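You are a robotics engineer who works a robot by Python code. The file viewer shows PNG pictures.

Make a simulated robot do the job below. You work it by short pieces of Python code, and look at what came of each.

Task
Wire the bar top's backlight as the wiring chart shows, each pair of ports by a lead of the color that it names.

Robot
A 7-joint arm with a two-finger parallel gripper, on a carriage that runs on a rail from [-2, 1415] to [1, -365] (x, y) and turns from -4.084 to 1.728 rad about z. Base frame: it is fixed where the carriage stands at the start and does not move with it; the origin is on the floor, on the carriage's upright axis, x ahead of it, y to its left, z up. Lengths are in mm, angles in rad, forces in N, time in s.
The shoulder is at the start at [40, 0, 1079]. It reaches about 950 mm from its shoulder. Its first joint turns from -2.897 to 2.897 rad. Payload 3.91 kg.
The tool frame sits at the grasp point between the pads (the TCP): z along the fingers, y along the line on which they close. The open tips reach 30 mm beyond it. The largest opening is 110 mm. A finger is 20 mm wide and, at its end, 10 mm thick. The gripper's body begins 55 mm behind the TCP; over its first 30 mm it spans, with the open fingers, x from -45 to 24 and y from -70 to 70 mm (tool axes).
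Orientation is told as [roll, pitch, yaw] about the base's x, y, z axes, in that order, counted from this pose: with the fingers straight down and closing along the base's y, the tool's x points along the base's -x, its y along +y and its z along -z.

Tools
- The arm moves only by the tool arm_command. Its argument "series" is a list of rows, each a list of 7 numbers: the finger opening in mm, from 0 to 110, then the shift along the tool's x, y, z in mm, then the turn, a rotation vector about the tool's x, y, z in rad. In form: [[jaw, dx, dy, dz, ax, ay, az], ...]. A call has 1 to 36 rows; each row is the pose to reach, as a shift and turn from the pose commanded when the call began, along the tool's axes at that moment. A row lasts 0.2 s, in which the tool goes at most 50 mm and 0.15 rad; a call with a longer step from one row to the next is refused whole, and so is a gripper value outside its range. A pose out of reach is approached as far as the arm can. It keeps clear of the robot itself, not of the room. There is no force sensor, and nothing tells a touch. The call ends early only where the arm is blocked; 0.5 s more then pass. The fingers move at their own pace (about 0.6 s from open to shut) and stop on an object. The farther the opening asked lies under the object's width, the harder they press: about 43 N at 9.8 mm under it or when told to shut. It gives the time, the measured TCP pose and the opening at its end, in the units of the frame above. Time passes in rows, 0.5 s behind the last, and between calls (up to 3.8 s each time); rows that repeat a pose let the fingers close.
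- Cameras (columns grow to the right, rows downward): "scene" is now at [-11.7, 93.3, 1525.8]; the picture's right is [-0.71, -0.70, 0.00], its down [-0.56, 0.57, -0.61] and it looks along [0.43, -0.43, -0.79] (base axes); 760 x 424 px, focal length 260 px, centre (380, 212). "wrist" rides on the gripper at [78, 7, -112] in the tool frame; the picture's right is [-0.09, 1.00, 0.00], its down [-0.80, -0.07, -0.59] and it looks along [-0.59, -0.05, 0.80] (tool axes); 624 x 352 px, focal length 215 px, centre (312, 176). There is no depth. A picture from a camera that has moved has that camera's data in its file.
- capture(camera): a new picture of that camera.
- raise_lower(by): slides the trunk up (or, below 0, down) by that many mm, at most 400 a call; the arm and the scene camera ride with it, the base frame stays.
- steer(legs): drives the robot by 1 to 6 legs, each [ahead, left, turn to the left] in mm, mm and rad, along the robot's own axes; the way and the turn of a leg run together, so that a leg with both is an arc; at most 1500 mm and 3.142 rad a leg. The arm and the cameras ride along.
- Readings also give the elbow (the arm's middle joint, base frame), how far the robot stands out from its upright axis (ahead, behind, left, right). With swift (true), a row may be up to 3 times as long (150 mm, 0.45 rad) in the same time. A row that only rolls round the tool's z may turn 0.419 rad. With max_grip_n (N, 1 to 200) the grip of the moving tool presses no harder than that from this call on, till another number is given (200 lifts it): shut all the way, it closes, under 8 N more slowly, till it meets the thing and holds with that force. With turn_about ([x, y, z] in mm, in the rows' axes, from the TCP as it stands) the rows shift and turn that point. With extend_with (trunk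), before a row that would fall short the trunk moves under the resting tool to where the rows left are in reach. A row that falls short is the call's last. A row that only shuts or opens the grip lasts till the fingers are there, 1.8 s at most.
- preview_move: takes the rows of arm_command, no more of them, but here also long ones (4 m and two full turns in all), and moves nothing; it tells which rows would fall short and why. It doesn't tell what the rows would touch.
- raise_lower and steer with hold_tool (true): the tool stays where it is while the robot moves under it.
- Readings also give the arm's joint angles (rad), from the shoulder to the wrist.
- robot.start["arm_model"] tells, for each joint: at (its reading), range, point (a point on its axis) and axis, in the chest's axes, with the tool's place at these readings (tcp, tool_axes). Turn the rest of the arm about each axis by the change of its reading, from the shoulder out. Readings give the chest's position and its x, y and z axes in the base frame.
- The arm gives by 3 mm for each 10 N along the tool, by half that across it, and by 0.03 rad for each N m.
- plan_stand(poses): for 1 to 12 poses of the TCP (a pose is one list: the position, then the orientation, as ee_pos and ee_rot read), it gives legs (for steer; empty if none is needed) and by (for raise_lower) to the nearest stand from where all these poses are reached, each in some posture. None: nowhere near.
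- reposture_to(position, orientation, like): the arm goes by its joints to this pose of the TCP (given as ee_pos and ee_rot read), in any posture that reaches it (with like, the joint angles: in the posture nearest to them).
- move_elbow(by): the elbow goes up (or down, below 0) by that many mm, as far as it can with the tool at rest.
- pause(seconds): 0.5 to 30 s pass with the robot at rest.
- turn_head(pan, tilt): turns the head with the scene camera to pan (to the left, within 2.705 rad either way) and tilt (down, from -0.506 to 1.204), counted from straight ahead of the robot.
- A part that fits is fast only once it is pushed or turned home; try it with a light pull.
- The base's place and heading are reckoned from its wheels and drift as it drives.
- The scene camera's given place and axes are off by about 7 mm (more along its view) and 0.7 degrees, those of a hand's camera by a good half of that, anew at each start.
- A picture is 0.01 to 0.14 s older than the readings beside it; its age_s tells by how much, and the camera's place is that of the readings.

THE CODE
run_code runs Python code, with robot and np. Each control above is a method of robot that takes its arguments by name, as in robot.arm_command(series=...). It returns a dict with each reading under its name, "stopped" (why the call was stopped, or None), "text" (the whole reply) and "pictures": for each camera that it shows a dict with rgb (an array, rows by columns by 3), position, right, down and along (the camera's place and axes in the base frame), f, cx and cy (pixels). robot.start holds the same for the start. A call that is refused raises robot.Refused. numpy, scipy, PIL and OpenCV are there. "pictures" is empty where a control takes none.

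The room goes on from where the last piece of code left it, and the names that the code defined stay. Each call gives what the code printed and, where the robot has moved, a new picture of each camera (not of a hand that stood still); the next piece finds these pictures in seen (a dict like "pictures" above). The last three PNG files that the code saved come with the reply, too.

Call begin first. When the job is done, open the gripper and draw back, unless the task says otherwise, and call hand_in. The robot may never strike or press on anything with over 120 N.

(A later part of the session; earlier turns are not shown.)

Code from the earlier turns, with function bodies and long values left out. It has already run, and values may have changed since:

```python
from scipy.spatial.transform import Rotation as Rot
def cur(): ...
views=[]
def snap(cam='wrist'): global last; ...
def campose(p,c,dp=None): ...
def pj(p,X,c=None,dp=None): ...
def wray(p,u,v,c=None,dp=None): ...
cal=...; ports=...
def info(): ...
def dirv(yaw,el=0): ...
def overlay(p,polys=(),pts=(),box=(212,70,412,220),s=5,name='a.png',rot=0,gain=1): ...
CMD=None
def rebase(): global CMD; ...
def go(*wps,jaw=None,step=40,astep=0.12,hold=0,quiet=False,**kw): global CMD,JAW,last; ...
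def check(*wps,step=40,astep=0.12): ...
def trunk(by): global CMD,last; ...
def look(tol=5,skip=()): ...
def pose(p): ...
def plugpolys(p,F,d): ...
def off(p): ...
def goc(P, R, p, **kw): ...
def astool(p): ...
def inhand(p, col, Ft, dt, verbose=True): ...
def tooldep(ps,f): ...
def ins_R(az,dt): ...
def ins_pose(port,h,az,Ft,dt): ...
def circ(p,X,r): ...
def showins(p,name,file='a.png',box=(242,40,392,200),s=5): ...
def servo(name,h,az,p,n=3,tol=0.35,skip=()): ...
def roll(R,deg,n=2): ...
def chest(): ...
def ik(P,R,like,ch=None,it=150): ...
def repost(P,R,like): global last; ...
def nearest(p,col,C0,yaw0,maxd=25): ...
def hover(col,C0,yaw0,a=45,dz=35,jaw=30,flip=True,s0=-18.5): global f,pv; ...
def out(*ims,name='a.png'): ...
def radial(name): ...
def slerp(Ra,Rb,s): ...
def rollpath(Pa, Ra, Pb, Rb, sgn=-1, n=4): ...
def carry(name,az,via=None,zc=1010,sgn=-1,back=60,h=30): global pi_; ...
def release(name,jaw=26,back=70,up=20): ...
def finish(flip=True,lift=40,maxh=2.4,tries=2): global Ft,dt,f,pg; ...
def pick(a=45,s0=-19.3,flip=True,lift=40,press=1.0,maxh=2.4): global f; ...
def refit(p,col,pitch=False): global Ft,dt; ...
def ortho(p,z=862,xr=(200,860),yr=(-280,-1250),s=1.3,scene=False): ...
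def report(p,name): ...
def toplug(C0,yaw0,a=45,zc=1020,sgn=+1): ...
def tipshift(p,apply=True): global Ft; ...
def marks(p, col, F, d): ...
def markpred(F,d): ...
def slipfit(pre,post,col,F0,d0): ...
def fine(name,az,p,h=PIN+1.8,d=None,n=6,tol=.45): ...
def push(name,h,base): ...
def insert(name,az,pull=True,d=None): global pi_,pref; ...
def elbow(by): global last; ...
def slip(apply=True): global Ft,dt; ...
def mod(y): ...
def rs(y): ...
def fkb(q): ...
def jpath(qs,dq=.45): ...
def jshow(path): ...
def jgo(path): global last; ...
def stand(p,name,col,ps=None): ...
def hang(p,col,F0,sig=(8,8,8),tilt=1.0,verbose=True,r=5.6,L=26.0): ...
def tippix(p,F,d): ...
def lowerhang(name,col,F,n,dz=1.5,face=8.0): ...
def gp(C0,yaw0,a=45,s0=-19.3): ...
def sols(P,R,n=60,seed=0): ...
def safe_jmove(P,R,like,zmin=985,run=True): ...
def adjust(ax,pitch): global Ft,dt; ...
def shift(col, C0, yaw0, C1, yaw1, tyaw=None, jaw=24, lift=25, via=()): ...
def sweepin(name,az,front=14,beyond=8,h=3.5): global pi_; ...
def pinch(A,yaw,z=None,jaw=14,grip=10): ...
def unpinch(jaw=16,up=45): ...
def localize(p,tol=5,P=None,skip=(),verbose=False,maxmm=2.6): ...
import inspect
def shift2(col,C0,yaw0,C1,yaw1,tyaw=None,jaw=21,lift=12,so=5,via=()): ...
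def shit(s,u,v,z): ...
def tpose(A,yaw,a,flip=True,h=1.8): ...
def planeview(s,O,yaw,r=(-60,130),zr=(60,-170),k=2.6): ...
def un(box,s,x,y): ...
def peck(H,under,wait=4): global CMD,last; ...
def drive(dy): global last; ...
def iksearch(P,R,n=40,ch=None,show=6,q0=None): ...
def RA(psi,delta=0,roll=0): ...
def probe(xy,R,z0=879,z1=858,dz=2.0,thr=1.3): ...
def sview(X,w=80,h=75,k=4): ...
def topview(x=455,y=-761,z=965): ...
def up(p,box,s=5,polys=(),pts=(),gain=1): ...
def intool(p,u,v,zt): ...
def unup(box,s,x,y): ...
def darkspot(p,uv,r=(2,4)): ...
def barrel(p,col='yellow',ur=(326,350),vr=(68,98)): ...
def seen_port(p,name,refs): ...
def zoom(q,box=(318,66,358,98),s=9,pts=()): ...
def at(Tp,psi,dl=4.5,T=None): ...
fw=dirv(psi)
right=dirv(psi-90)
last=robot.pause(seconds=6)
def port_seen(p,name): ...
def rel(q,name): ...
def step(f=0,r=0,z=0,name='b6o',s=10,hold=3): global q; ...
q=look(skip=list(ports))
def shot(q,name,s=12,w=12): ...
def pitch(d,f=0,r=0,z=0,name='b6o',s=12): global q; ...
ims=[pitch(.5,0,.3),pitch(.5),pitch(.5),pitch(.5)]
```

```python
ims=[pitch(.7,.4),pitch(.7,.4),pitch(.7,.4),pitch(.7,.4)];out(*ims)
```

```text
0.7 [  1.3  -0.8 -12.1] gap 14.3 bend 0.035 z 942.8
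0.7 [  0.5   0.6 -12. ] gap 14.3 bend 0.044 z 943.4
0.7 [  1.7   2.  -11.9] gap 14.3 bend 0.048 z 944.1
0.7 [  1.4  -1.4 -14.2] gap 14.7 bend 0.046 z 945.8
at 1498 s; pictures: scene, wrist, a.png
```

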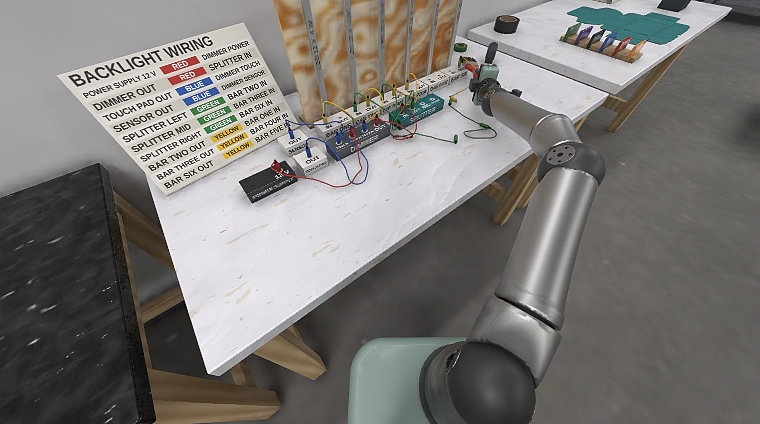

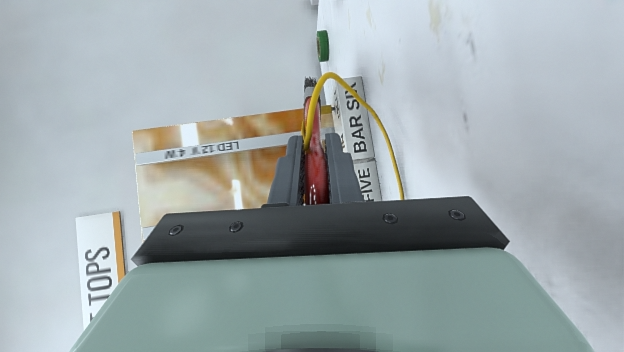

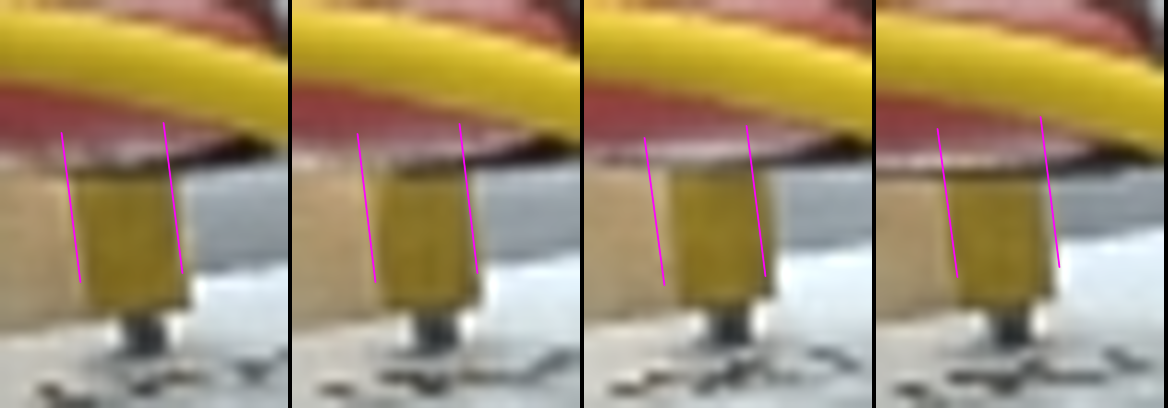

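```python
ims=[]
for i in range(4):
    ims.append(pitch(.8,.6,.3 if i==0 else 0))
    if last['finger_gap']>17: break
out(*ims)
```

```text
0.8 [  1.3  -1.  -14.3] gap 14.8 bend 0.053 z 946.3
0.8 [  1.6   0.3 -16.2] gap 14.9 bend 0.053 z 947.0
0.8 [  0.9   1.  -17.3] gap 14.6 bend 0.058 z 947.1
0.8 [  1.5   0.5 -17.3] gap 14.9 bend 0.064 z 948.9
at 1502 s; pictures: scene, wrist, a.png
```

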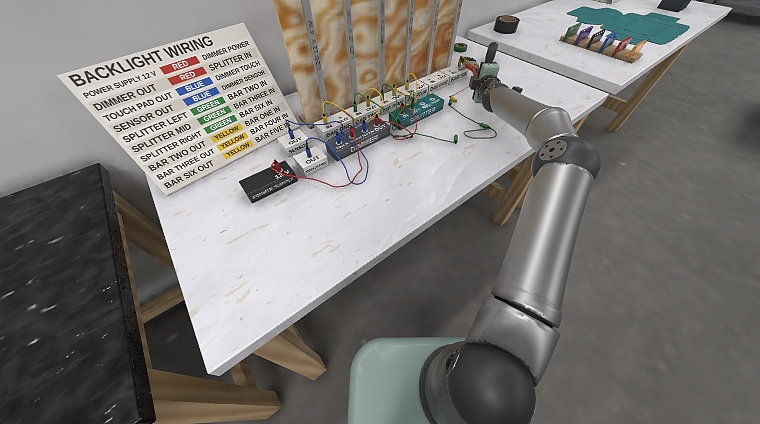

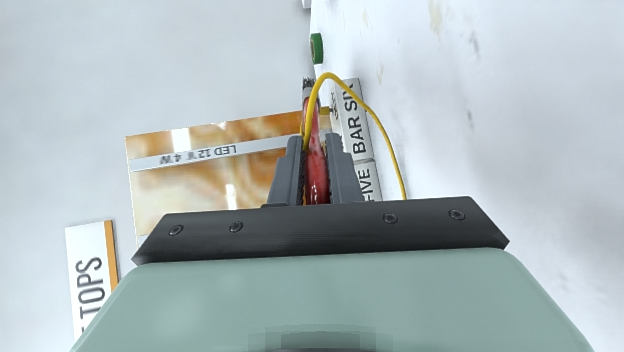

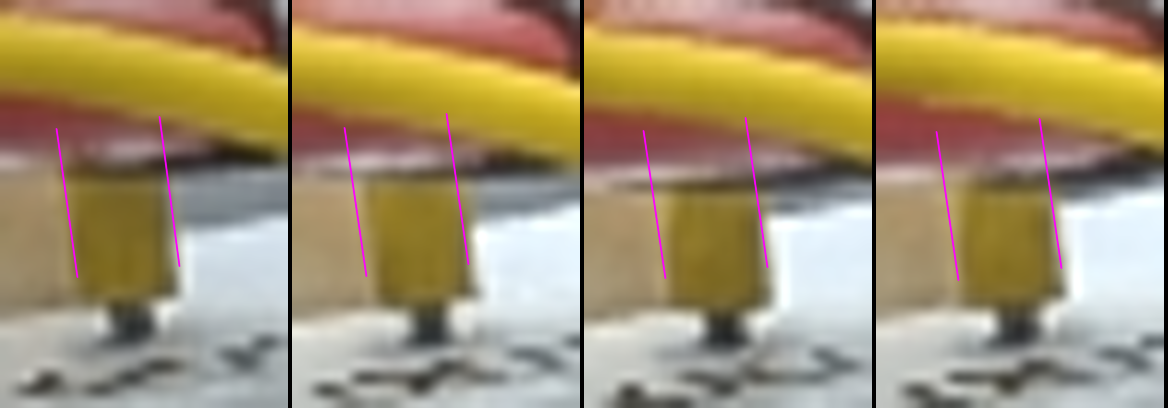

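```python
src=inspect.getsource(go).replace('np.linalg.norm(e)>12 or np.linalg.norm(er)>.08','np.linalg.norm(e)>LIM[0] or np.linalg.norm(er)>LIM[1]');LIM=[20,.16];exec(src)
ims=[]
for i in range(4):
    ims.append(pitch(.9,.5,-.3 if i==0 else 0))
    if last['finger_gap']>17: break
out(*ims)
```

```text
0.9 [  1.3   0.8 -20. ] gap 15.3 bend 0.066 z 949.2
0.9 [  0.6   1.8 -21.1] gap 15.7 bend 0.071 z 949.9
0.9 [  0.3   1.4 -23.2] gap 16.4 bend 0.074 z 950.6
0.9 [ -0.2   2.4 -25.4] gap 16.6 bend 0.075 z 950.7
at 1507 s; pictures: scene, wrist, a.png
```

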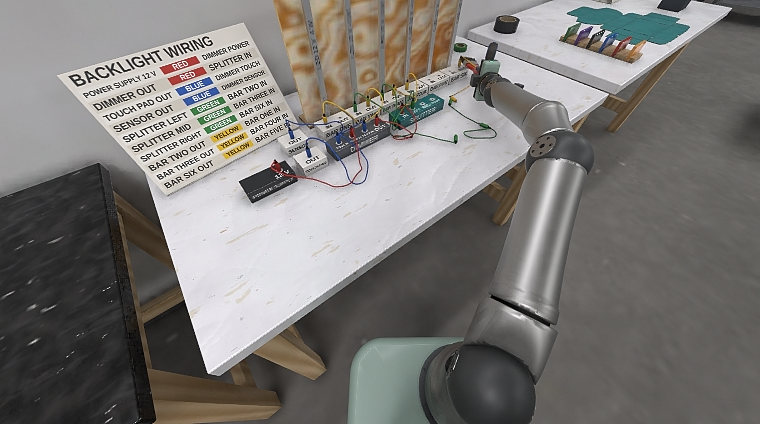

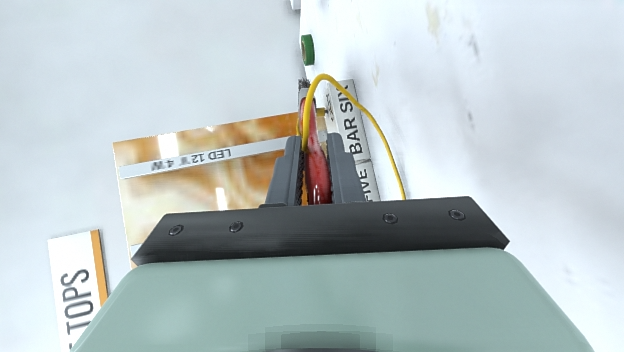

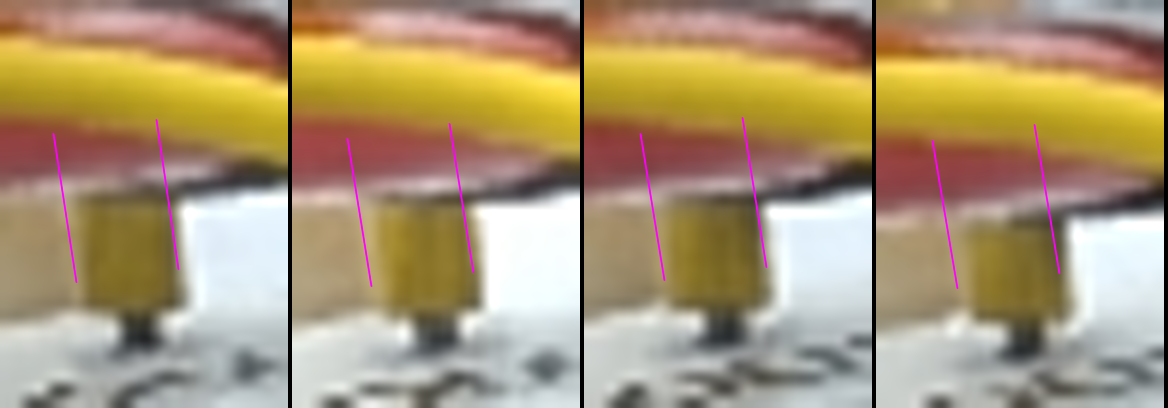

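```python
ims=[pitch(0,.3,-2),pitch(0,.3,-2),pitch(.4,1,-1.5),pitch(.3,-.5,1)];out(*ims)
```

```text
0 [  1.4   1.7 -25.7] gap 16.9 bend 0.076 z 950.3
0 [  0.8   0.7 -27.1] gap 17.0 bend 0.073 z 948.9
0.4 [  0.9   0.2 -26.9] gap 17.0 bend 0.08 z 949.3
0.3 [  1.1  -0.2 -26. ] gap 17.1 bend 0.085 z 951.3
at 1511 s; pictures: scene, wrist, a.png
```

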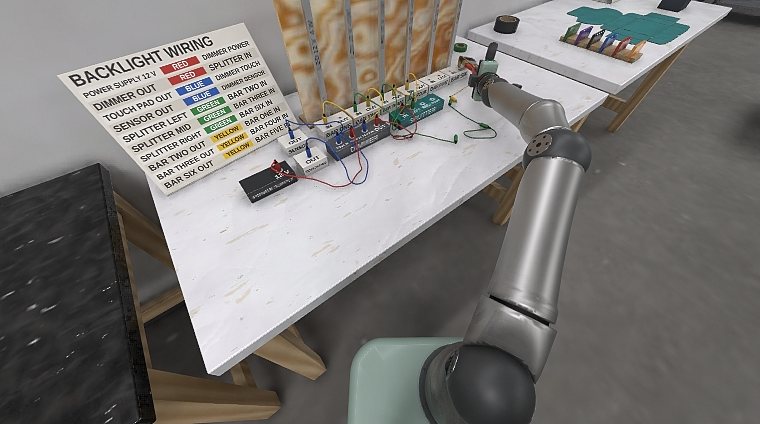

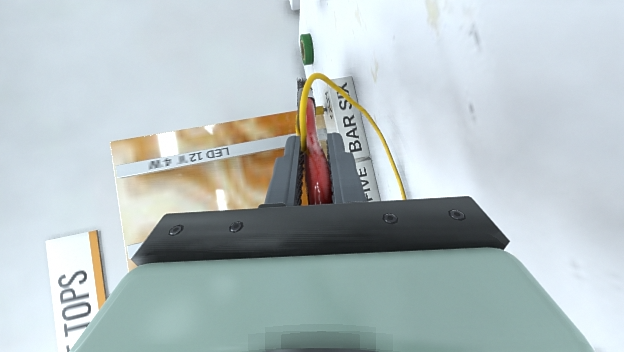

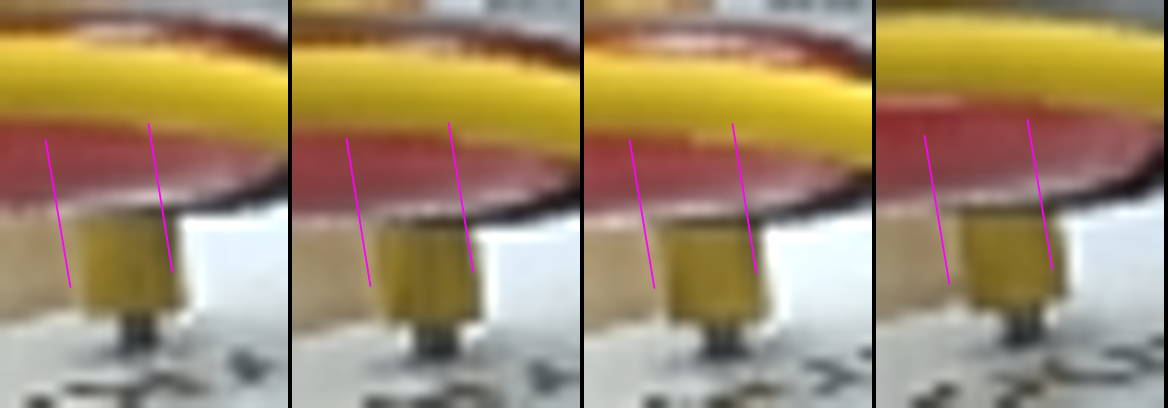

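```python
ims=[]
for i in range(4):
    ims.append(pitch(.8,.8))
    if last['finger_gap']>19.5: break
out(*ims)
```

```text
0.8 [ -0.5  -1.9 -26.7] gap 17.1 bend 0.096 z 950.4
0.8 [ -2.3  -5.3 -27.2] gap 17.2 bend 0.108 z 949.9
0.8 [ -2.5  -5.3 -27.1] gap 17.2 bend 0.122 z 950.0
0.8 [ -2.5  -4.4 -26.7] gap 17.2 bend 0.137 z 949.8
at 1519 s; pictures: scene, wrist, a.png
```

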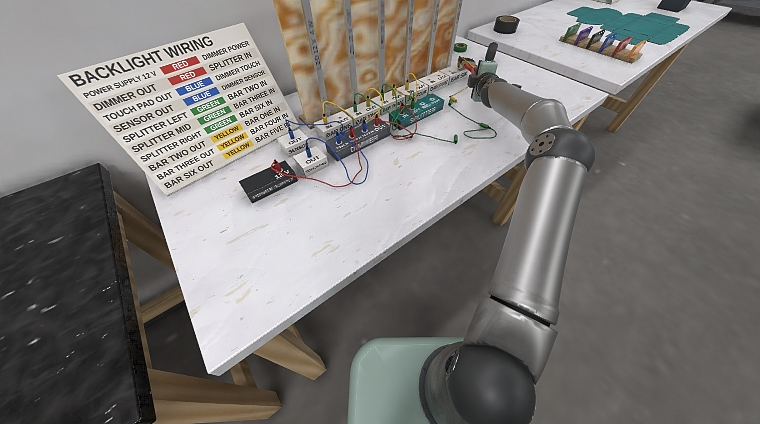

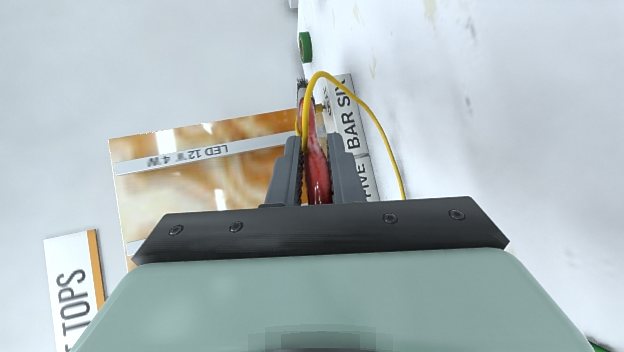

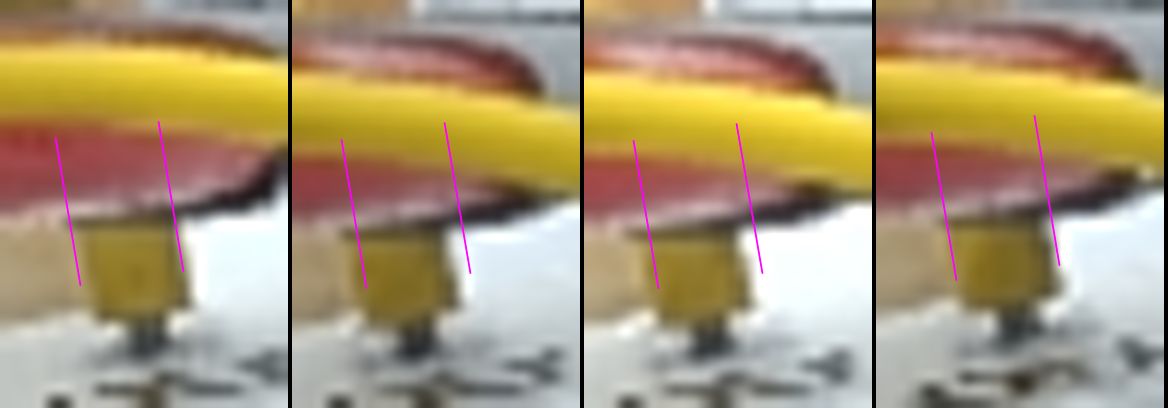

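```python
ims=[pitch(-3.2,-3.2)]
def bend(): return Rot.from_matrix(cur()[1]@CMD[1].T).as_rotvec()@right
for i in range(9):
    t=rel(q,'b6o')[1]
    im=pitch(-1.5,np.clip(2-t[0],-1.5,1.5)*.6-1,np.clip(-t[1],-1.5,1.5)*.6)
    if i%3==2: ims.append(im)
    if bend()<.02: break
ims.append(im);out(*ims)
```

```text
-3.2 [ -5.7  -3.2 -38.3] gap 14.2 bend 0.067 z 941.4
-1.5 [ -5.4  -4.  -36.8] gap 14.1 bend 0.056 z 941.6
-1.5 [ -3.2  -3.8 -35.6] gap 14.1 bend 0.047 z 938.4
-1.5 [ -3.3  -4.6 -31.4] gap 14.3 bend 0.045 z 938.4
-1.5 [ -0.5  -4.  -25.6] gap 14.3 bend 0.051 z 937.8
-1.5 [  0.3  -2.6 -22.9] gap 14.3 bend 0.044 z 936.9
-1.5 [  2.6  -2.1 -16.2] gap 14.3 bend 0.046 z 938.7
-1.5 [  3.5  -0.9 -11. ] gap 14.3 bend 0.048 z 937.8
-1.5 [ 1.5 -1.  -7.4] gap 14.3 bend 0.047 z 937.0
-1.5 [ 1.7 -0.4 -3.2] gap 14.3 bend 0.043 z 936.1
at 1533 s; pictures: scene, wrist, a.png
```

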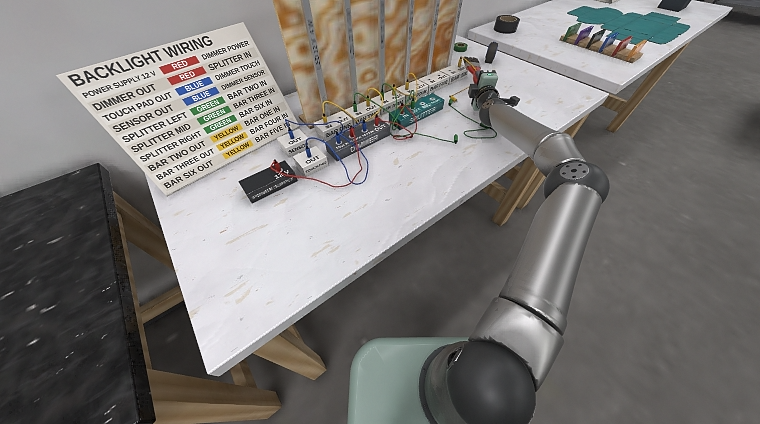

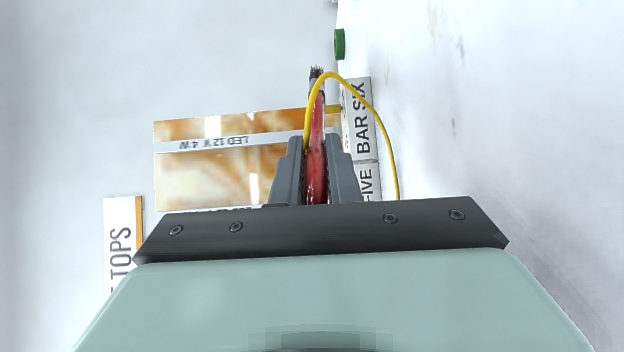

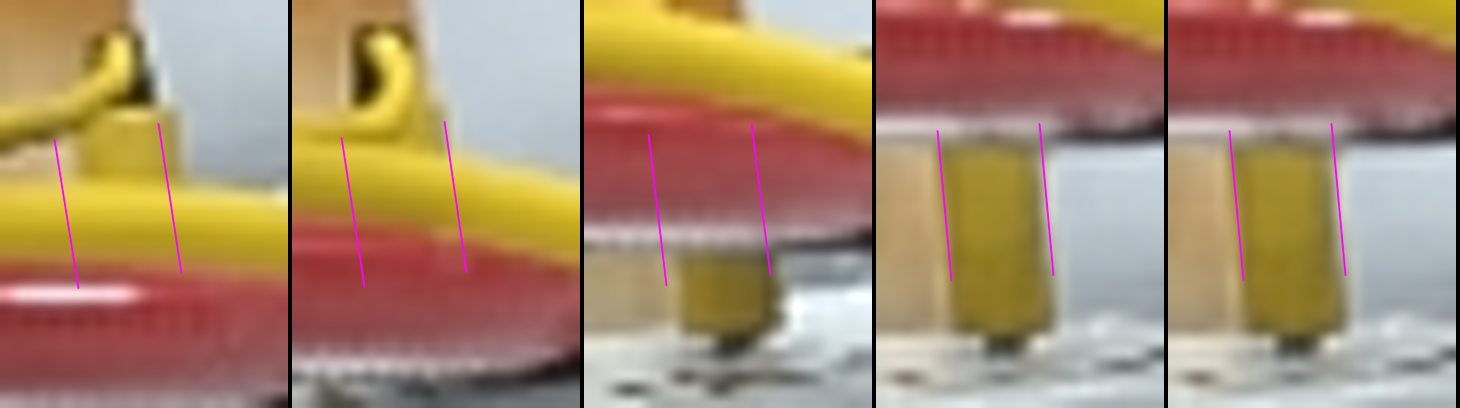

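```python
rebase();LIM=[12,.1];info();Pm,Rm=cur();print('pitch',np.degrees(np.arcsin(-Rm[2,2])),'yaw',np.degrees(np.arctan2(Rm[1,2],Rm[0,2])))
r=robot.turn_head(pan=0.55,tilt=0.45);q=look(skip=list(ports))
out(up(q,(290,55,360,175),7),sview(ports['b6o']+[-50,40,30],36,22,10))
```

```text
q [-2.435, -1.312, -2.011, 1.019, -0.222, -0.316, -2.428] elbow [143.9, -751.7, 1001.3] chest [0.2, -369.8, 920.0]
pitch 0.8477463059194968 yaw -39.74566661286097
at 1535 s; pictures: scene, wrist, a.png
```

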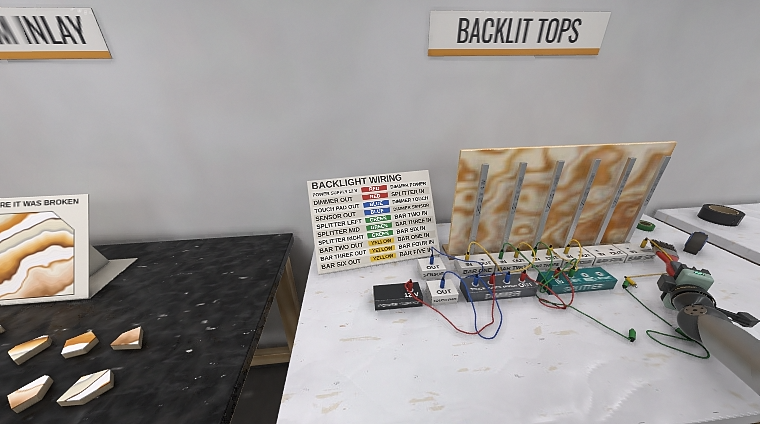

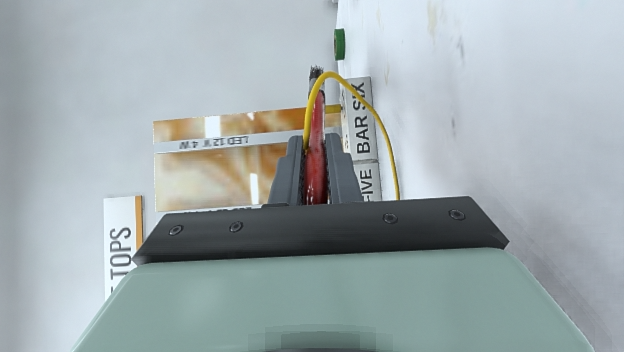

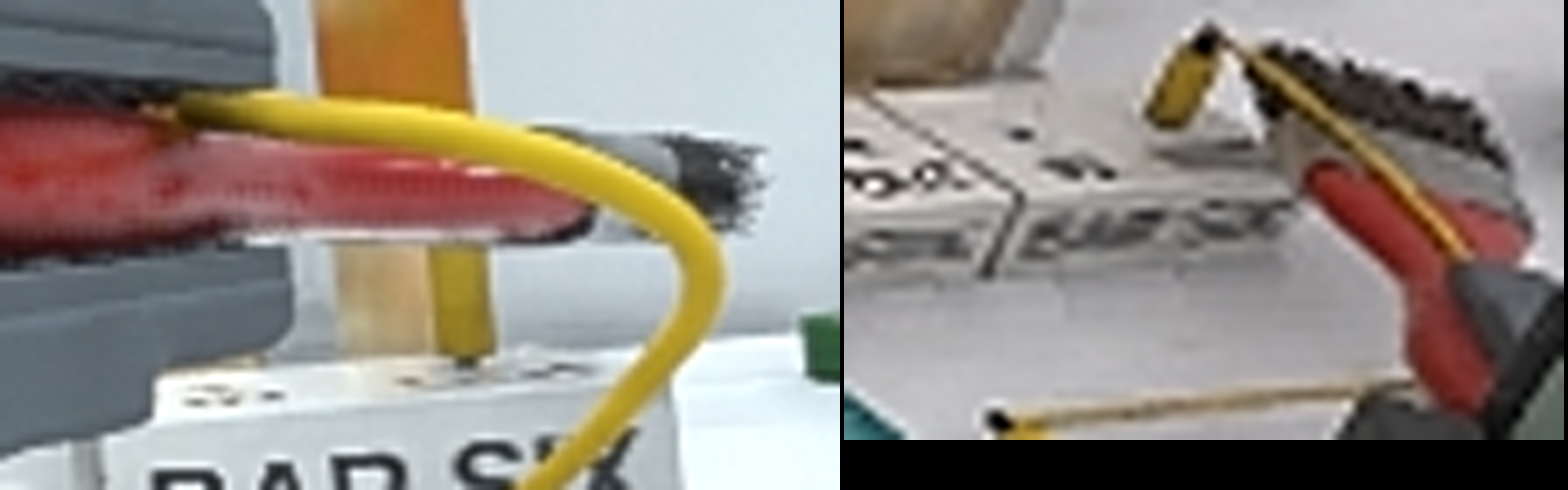

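```python
def findview(P,cam='wrist'):
    c=[v for v in views if v['cam']==cam];return min(c,key=lambda v:np.linalg.norm(v['ee_pos']-P))
vA=findview([467.4,-1008.8,1165.2]);vB=findview([606.9,-1061.7,982.1]);vC=findview([459,-956,1014]+np.array([-30,8,8]))
print(vA['ee_pos'],vB['ee_pos'],vC['ee_pos'])
out(overlay(vA,[],[],(270,30,490,120),4,None),overlay(vC,[],[],(300,0,400,150),4,None))
```

```text
[  467.4 -1008.8  1165.3] [  607.34807059 -1061.26485712   983.49706663] [ 429.56220496 -948.12745507 1022.33817753]
at 1535 s; pictures: a.png
```

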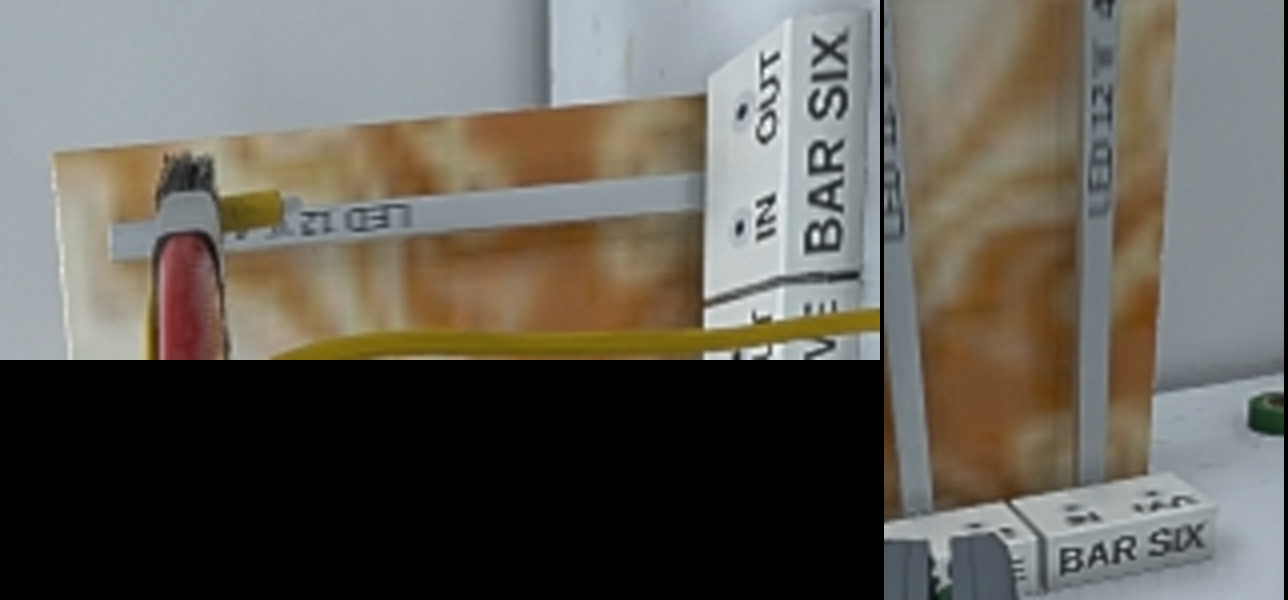

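```python
def hity(p,u,v,y): o,d=wray(p,u,v);return o+d*(y-o[1])/d[1]
for x,y in [(700,191),(500,210),(115,241)]: print('led A',hity(vA,270+x/4,30+y/4,-1139.3).round(0))
for x,y in [(1093-884,480),(1097-884,250)]: print('led C',hity(vC,300+x/4,y/4,-1139.3).round(0))
def hitx(p,u,v,x): o,d=wray(p,u,v);return o+d*(x-o[0])/d[0]
for X in (840,860): print('edge',hitx(vA,270+700/4,30+94/4,X).round(0),hitx(vC,300+(1148-884)/4,470/4,X).round(0))
```

```text
led A [  810. -1139.   894.]
led A [  814. -1139.   994.]
led A [  812. -1139.  1197.]
led C [  800. -1139.   900.]
led C [  803. -1139.  1028.]
edge [  840. -1196.   878.] [  840. -1198.   884.]
edge [  860. -1203.   867.] [  860. -1208.   876.]
at 1535 s; pictures: none, as the robot has not moved
```

```python
vD=findview([595.5,-560.9,998.3]);vE=findview([627.7,-877.1,1063.8]);print(vD['ee_pos'],vE['ee_pos'])
out(overlay(vD,[],[],(105,140,205,290),5,None,180),overlay(vE,[],[],(230,120,330,230),6,None,180))
```

```text
[ 595.26198666 -561.01798374  998.00738201] [ 626.81185764 -876.52924136 1063.7363978 ]
at 1535 s; pictures: a.png
```

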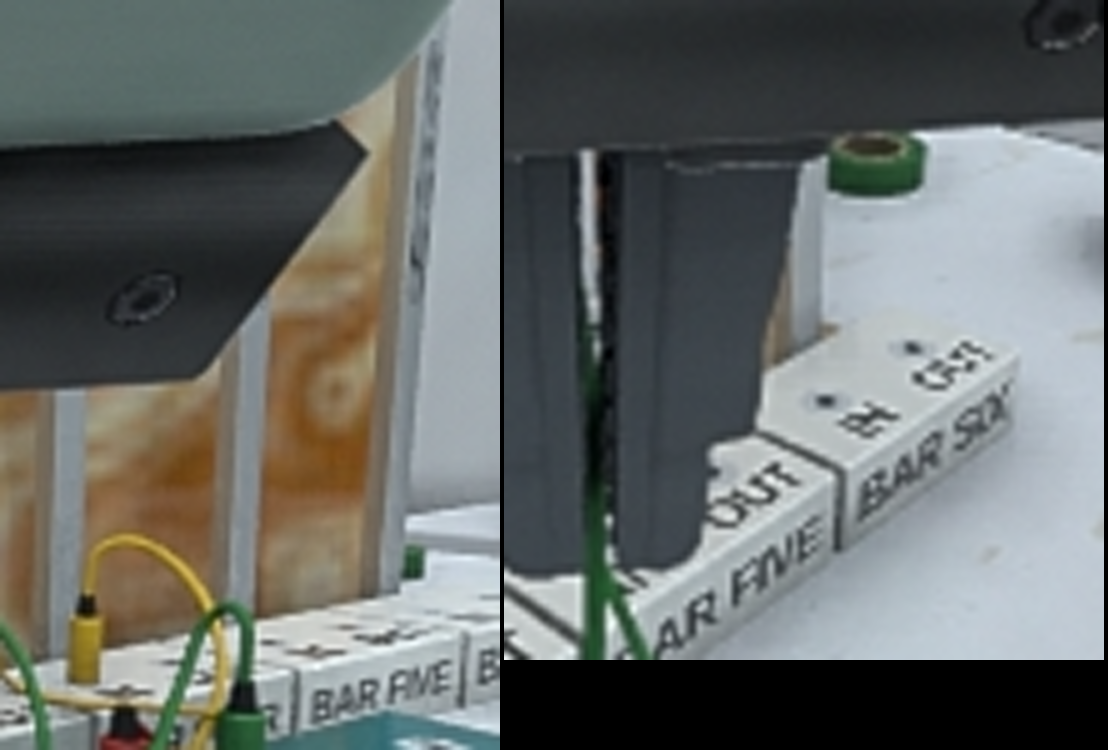

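```python
o1,d1=wray(vD,*un((105,140,205,290),5,404,560));o2,d2=wray(vC,300+(1104-884)/4,460/4)
t=np.linalg.solve(np.c_[d1[:2],-d2[:2]],(o2-o1)[:2]);print(o1+d1*t[0],o2+d2*t[1])
print('slab edge at least',o1+d1*(-1200-o1[1])/d1[1])
o3,d3=wray(vE,*un((230,120,330,230),6,821-504,300));print(o3+d3*(-1146-o3[1])/d3[1],o3+d3*(-1200-o3[1])/d3[1])
```

```text
[  799.61828802 -1145.94983176   912.8882298 ] [  799.61828802 -1145.94983176   911.8796712 ]
slab edge at least [  827.88638645 -1200.           903.363975  ]
[  801.42201323 -1146.           914.10256106] [  842.25512483 -1200.           880.71466434]
at 1535 s; pictures: none, as the robot has not moved
```

```python
X=ports['b6o'];Bt=np.array([-4,10,146.]);psi=-41;fw=dirv(psi);right=dirv(psi-90);Pm,Rm=cur();e=Pm+Rm@Bt-X;print(np.round([e@fw,e@right,e[2]],1))
def Bpose(f,r,z,dl=4.5): R=RA(psi,dl);return X+fw*f+right*r+[0,0,z]-R@Bt,R
f0,r0,z0=e@fw,e@right,e[2]
wps=[Bpose(f0+3,r0+4,z0+3),Bpose(f0+12,r0+14,z0+3),Bpose(-15,r0+18,z0+4),Bpose(0,r0+16,z0+6),Bpose(0,r0+12,45)];check(*wps)
go(*wps,step=3,astep=.015,hold=2);q=look(skip=list(ports))
out(up(q,(290,55,370,175),6,pts=[pj(q,X),pj(q,X+[0,0,37])]),sview(X+[-30,25,30],36,22,10))
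```

```text
[-46.2  27.1  27.9]
every row is in reach
pos [634.5, -1103.8, 964.4] err [-0.6 -0.9  1.9] [ 0.001 -0.007 -0.   ] gap 14.3 q [-2.67 -1.32 -2.21  0.56 -0.04 -0.04 -2.42]
at 1541 s; pictures: scene, wrist, a.png
```

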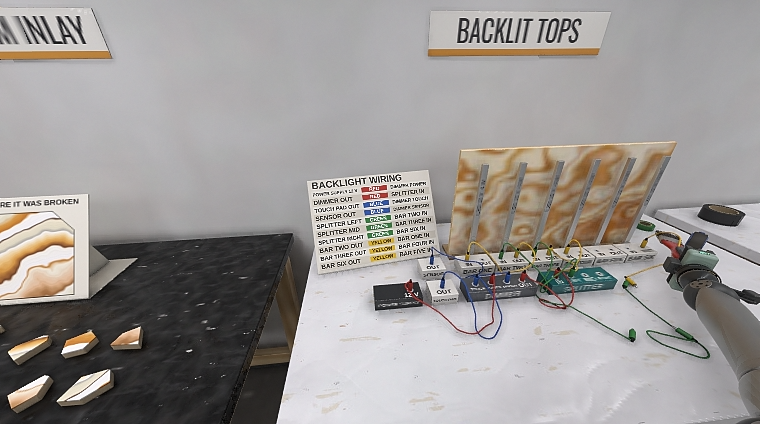

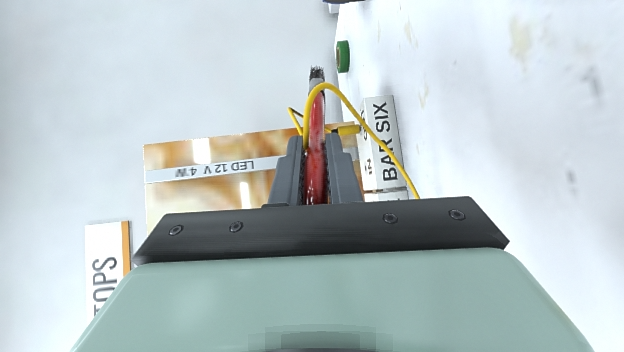

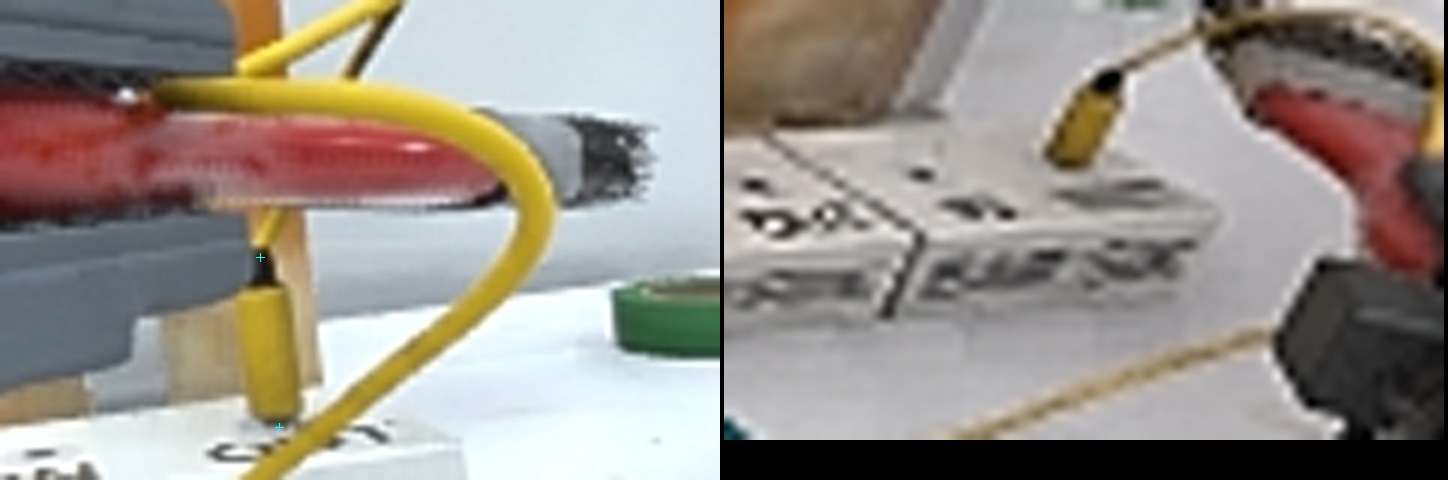

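```python
def pshot(q,name,s=8):
    Xs=port_seen(q,name);u,v=pj(q,Xs).astype(int);return up(q,(u-48,v-16,u+7,v+16),s,polys=[pj(q,Xs+np.array([[0,0,z]])+np.outer([-9,-6.5],right)) for z in (0,26.3)])
ims=[]
for w in ([Bpose(0,20,45),Bpose(0,0,45)],[Bpose(0,0,40)],[Bpose(0,0,36)],[Bpose(0,0,32)]):
    go(*w,step=3,astep=.015,hold=2,quiet=True);q=look(skip=list(ports));Pm,Rm=pose(q);e=Pm+Rm@Bt-X;print(np.round([e@fw,e@right,e[2]],1),round(bend(),3),last['finger_gap'],np.round(last['joint angles'],2));ims.append(pshot(q,'b6o',10))
out(*ims)
```

```text
[ 1.6  0.4 47.9] 0.005 14.3 [-2.72 -1.27 -2.34  0.64  0.05 -0.12 -2.37]
[ 1.  -0.1 43.1] 0.005 14.3 [-2.71 -1.28 -2.32  0.64  0.03 -0.13 -2.38]
[ 1.8 -0.8 39.6] 0.005 14.3 [-2.71 -1.28 -2.31  0.65  0.02 -0.13 -2.38]
[-0.2  0.8 37.4] 0.014 14.5 [-2.7  -1.29 -2.29  0.66 -0.01 -0.15 -2.38]
at 1547 s; pictures: scene, wrist, a.png
```

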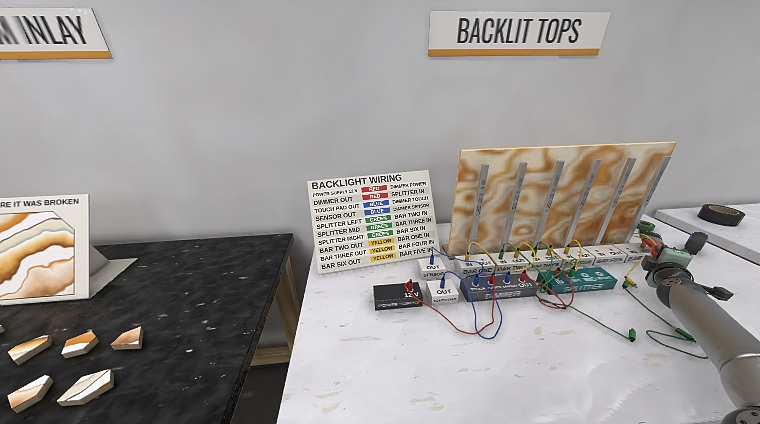

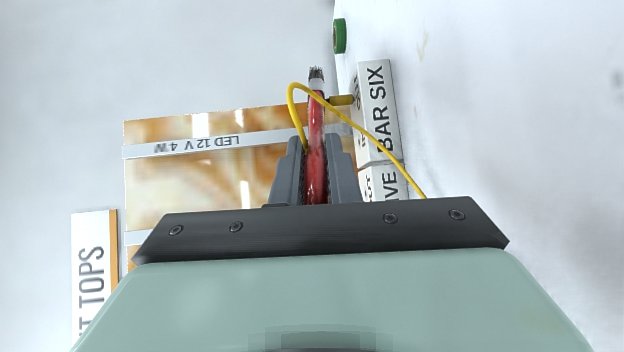

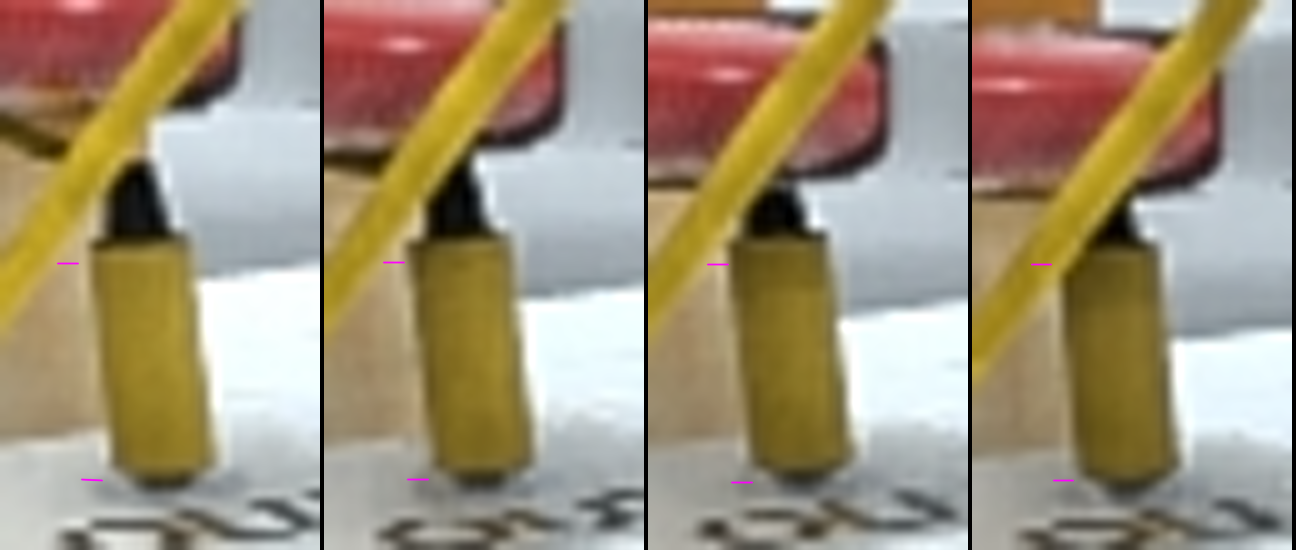

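```python
def pressstep(d,f=0,r=0,z=0,name='b6o'):
    global q
    go((CMD[0]+fw*f+right*r+[0,0,z],Rot.from_rotvec(-right*np.radians(d)).as_matrix()@CMD[1]),step=3,astep=.012,hold=3,quiet=True);q=look(skip=list(ports))
    Pm,Rm=pose(q);e=Pm+Rm@Bt-ports[name];print(d,np.round([e@fw,e@right,e[2]],1),'bend',round(bend(),3),'gap',last['finger_gap'],'z',last['ee_pos'][2]);return pshot(q,name,9)
ims=[pressstep(1,.3,0,-3),pressstep(1,.3,0,-3),pressstep(1,.3,0,-2.5),pressstep(1,.3,0,-2)];out(*ims)
```

```text
1 [ 1.   0.3 35.2] bend 0.026 gap 14.5 z 951.3
1 [ 0.9  0.5 32.6] bend 0.031 gap 14.4 z 951.0
1 [ 2.3  2.1 31.3] bend 0.046 gap 14.4 z 948.9
1 [ 1.5  2.6 29. ] bend 0.052 gap 14.5 z 948.3
at 1554 s; pictures: scene, wrist, a.png
```

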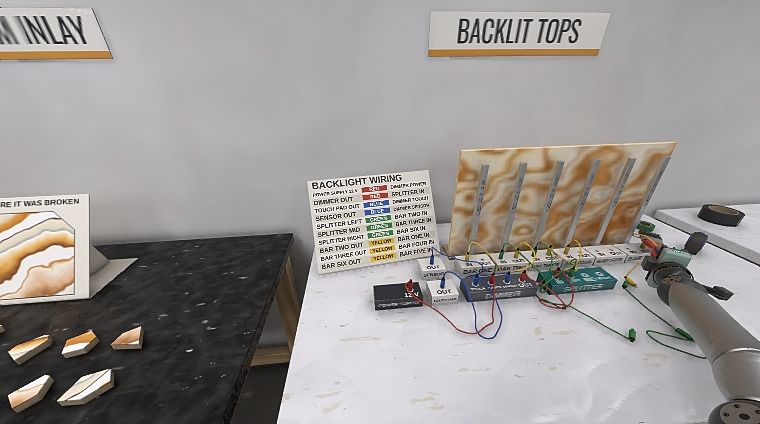

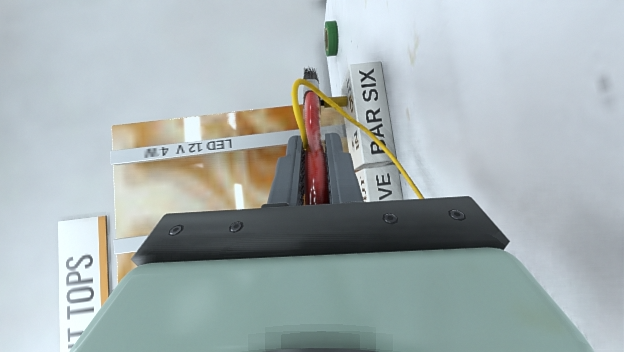

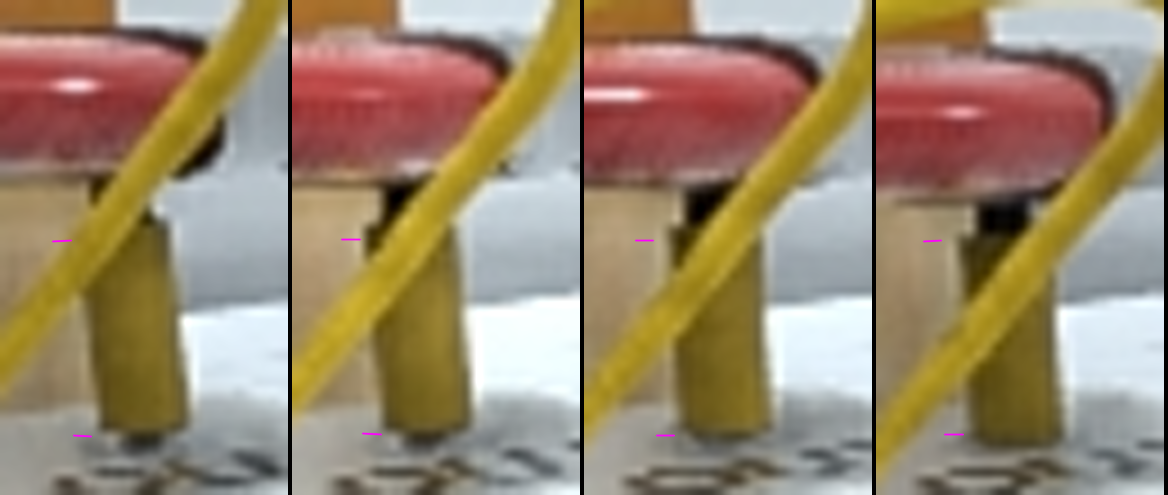

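```python
ims=[pressstep(0,-.5,-3,0),pressstep(1,0,-.5,-1.5),pressstep(1,0,0,-1.5),pressstep(.7,0,0,-1)];out(*ims)
```

```text
0 [ 1.  -0.1 29.6] bend 0.053 gap 14.5 z 948.9
clock: 1555.9
ee_pos: [663.7, -1073.5, 949.5]
ee_rot: [-1.464, 0.0, 0.843]
finger_gap: 14.6
joint angles: [-2.751, -1.269, -2.436, 0.62, 0.12, -0.106, -2.361]
elbow: [240.0, -699.9, 1005.5]
joints allow a turn about the tool's z of: [6.283, -0.873]
trunk travel left (down, up): [-366.0, 224.0]
robot x, y, heading: [-0.6, -367.2, -0.651]
stands out: [987.0, 1307.0, 1654.0, 250.0]
chest position: [-0.9, -369.1, 920.7]
chest axes: [[0.7943, -0.6075, 0.001], [0.6075, 0.7943, -0.0001], [-0.0007, 0.0007, 1.0]]
head pan, tilt: [0.55, 0.45]
Traceback (most recent call last):
  File "code214", line 1, in <module>
    ims=[pressstep(0,-.5,-3,0),pressstep(1,0,-.5,-1.5),pressstep(1,0,0,-1.5),pressstep(.7,0,0,-1)];out(*ims)
                               ~~~~~~~~~^^^^^^^^^^^^^^
  File "code213", line 3, in pressstep
    go((CMD[0]+fw*f+right*r+[0,0,z],Rot.from_rotvec(-right*np.radians(d)).as_matrix()@CMD[1]),step=3,astep=.012,hold=3,quiet=True);q=look(skip=list(ports))
    ~~^^^^^^^^^^^^^^^^^^^^^^^^^^^^^^^^^^^^^^^^^^^^^^^^^^^^^^^^^^^^^^^^^^^^^^^^^^^^^^^^^^^^^^^^^^^^^^^^^^^^^^^^^^^^^^^^^^^^^^^^^^^^
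RuntimeError: stopped: None
at 1556 s; pictures: scene, wrist
```

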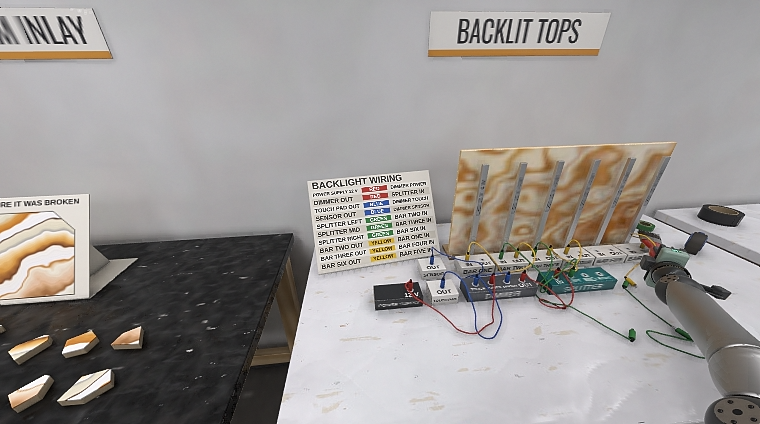

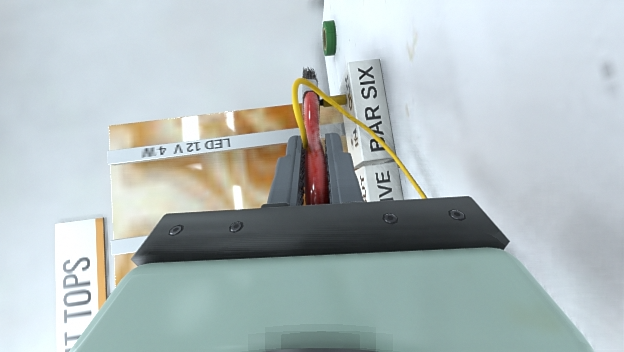

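```python
ims=[pressstep(0),pressstep(1,0,0,-1.2),pressstep(.8,0,0,-1)];out(*ims)
```

```text
0 [ 1.7 -0.1 27.8] bend 0.0 gap 14.6 z 949.4
1 [ 1.6 -0.3 26.9] bend 0.006 gap 14.7 z 950.0
clock: 1563.9
ee_pos: [645.6, -1094.4, 939.8]
ee_rot: [-1.446, 0.064, 0.823]
finger_gap: 18.4
joint angles: [-2.737, -1.302, -2.426, 0.567, 0.302, -0.073, -2.623]
elbow: [233.7, -707.6, 993.8]
joints allow a turn about the tool's z of: [0.0, 0.0]
trunk travel left (down, up): [-365.0, 225.0]
robot x, y, heading: [-0.6, -367.2, -0.651]
stands out: [986.0, 1307.0, 1654.0, 274.0]
chest position: [-1.3, -368.5, 919.8]
chest axes: [[0.7944, -0.6075, 0.0017], [0.6075, 0.7944, -0.0004], [-0.0011, 0.0013, 1.0]]
head pan, tilt: [0.55, 0.45]
Traceback (most recent call last):
  File "code215", line 1, in <module>
    ims=[pressstep(0),pressstep(1,0,0,-1.2),pressstep(.8,0,0,-1)];out(*ims)
                                            ~~~~~~~~~^^^^^^^^^^^
  File "code213", line 3, in pressstep
    go((CMD[0]+fw*f+right*r+[0,0,z],Rot.from_rotvec(-right*np.radians(d)).as_matrix()@CMD[1]),step=3,astep=.012,hold=3,quiet=True);q=look(skip=list(ports))
    ~~^^^^^^^^^^^^^^^^^^^^^^^^^^^^^^^^^^^^^^^^^^^^^^^^^^^^^^^^^^^^^^^^^^^^^^^^^^^^^^^^^^^^^^^^^^^^^^^^^^^^^^^^^^^^^^^^^^^^^^^^^^^^
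RuntimeError: stopped: None
at 1564 s; pictures: scene, wrist
```

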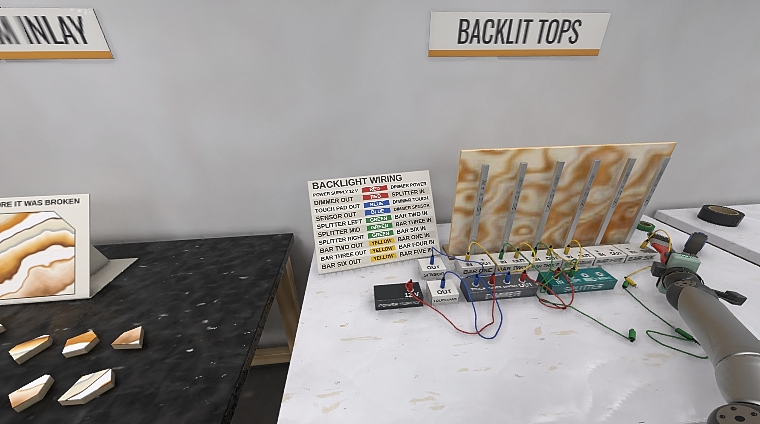

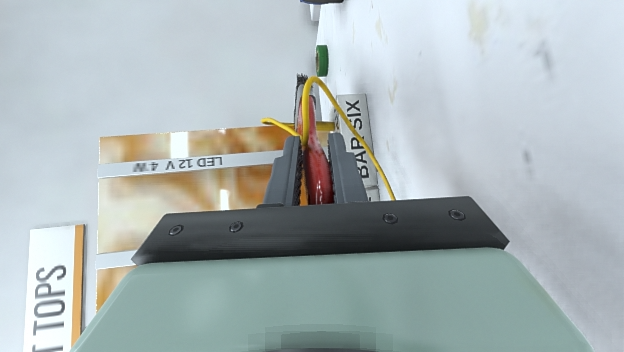

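```python
q=snap();ims=[up(q,(255,55,350,175),5)]
trunk(30);info();print(last['ee_pos'],last['ee_rot'],last['finger_gap']);q=look(skip=list(ports));ims.append(up(q,(265,55,370,175),5,pts=[pj(q,X)]));out(*ims)
```

```text
chest [0.5, -369.2, 951.1] None
q [-2.782, -1.253, -2.546, 0.6, 0.829, -0.035, -2.965] elbow [247.0, -695.5, 1038.5] chest [0.5, -369.2, 951.1]
[663.3, -1072.5, 968.2] [-1.389, -0.003, 0.852] 14.4
at 1566 s; pictures: scene, wrist, a.png
```

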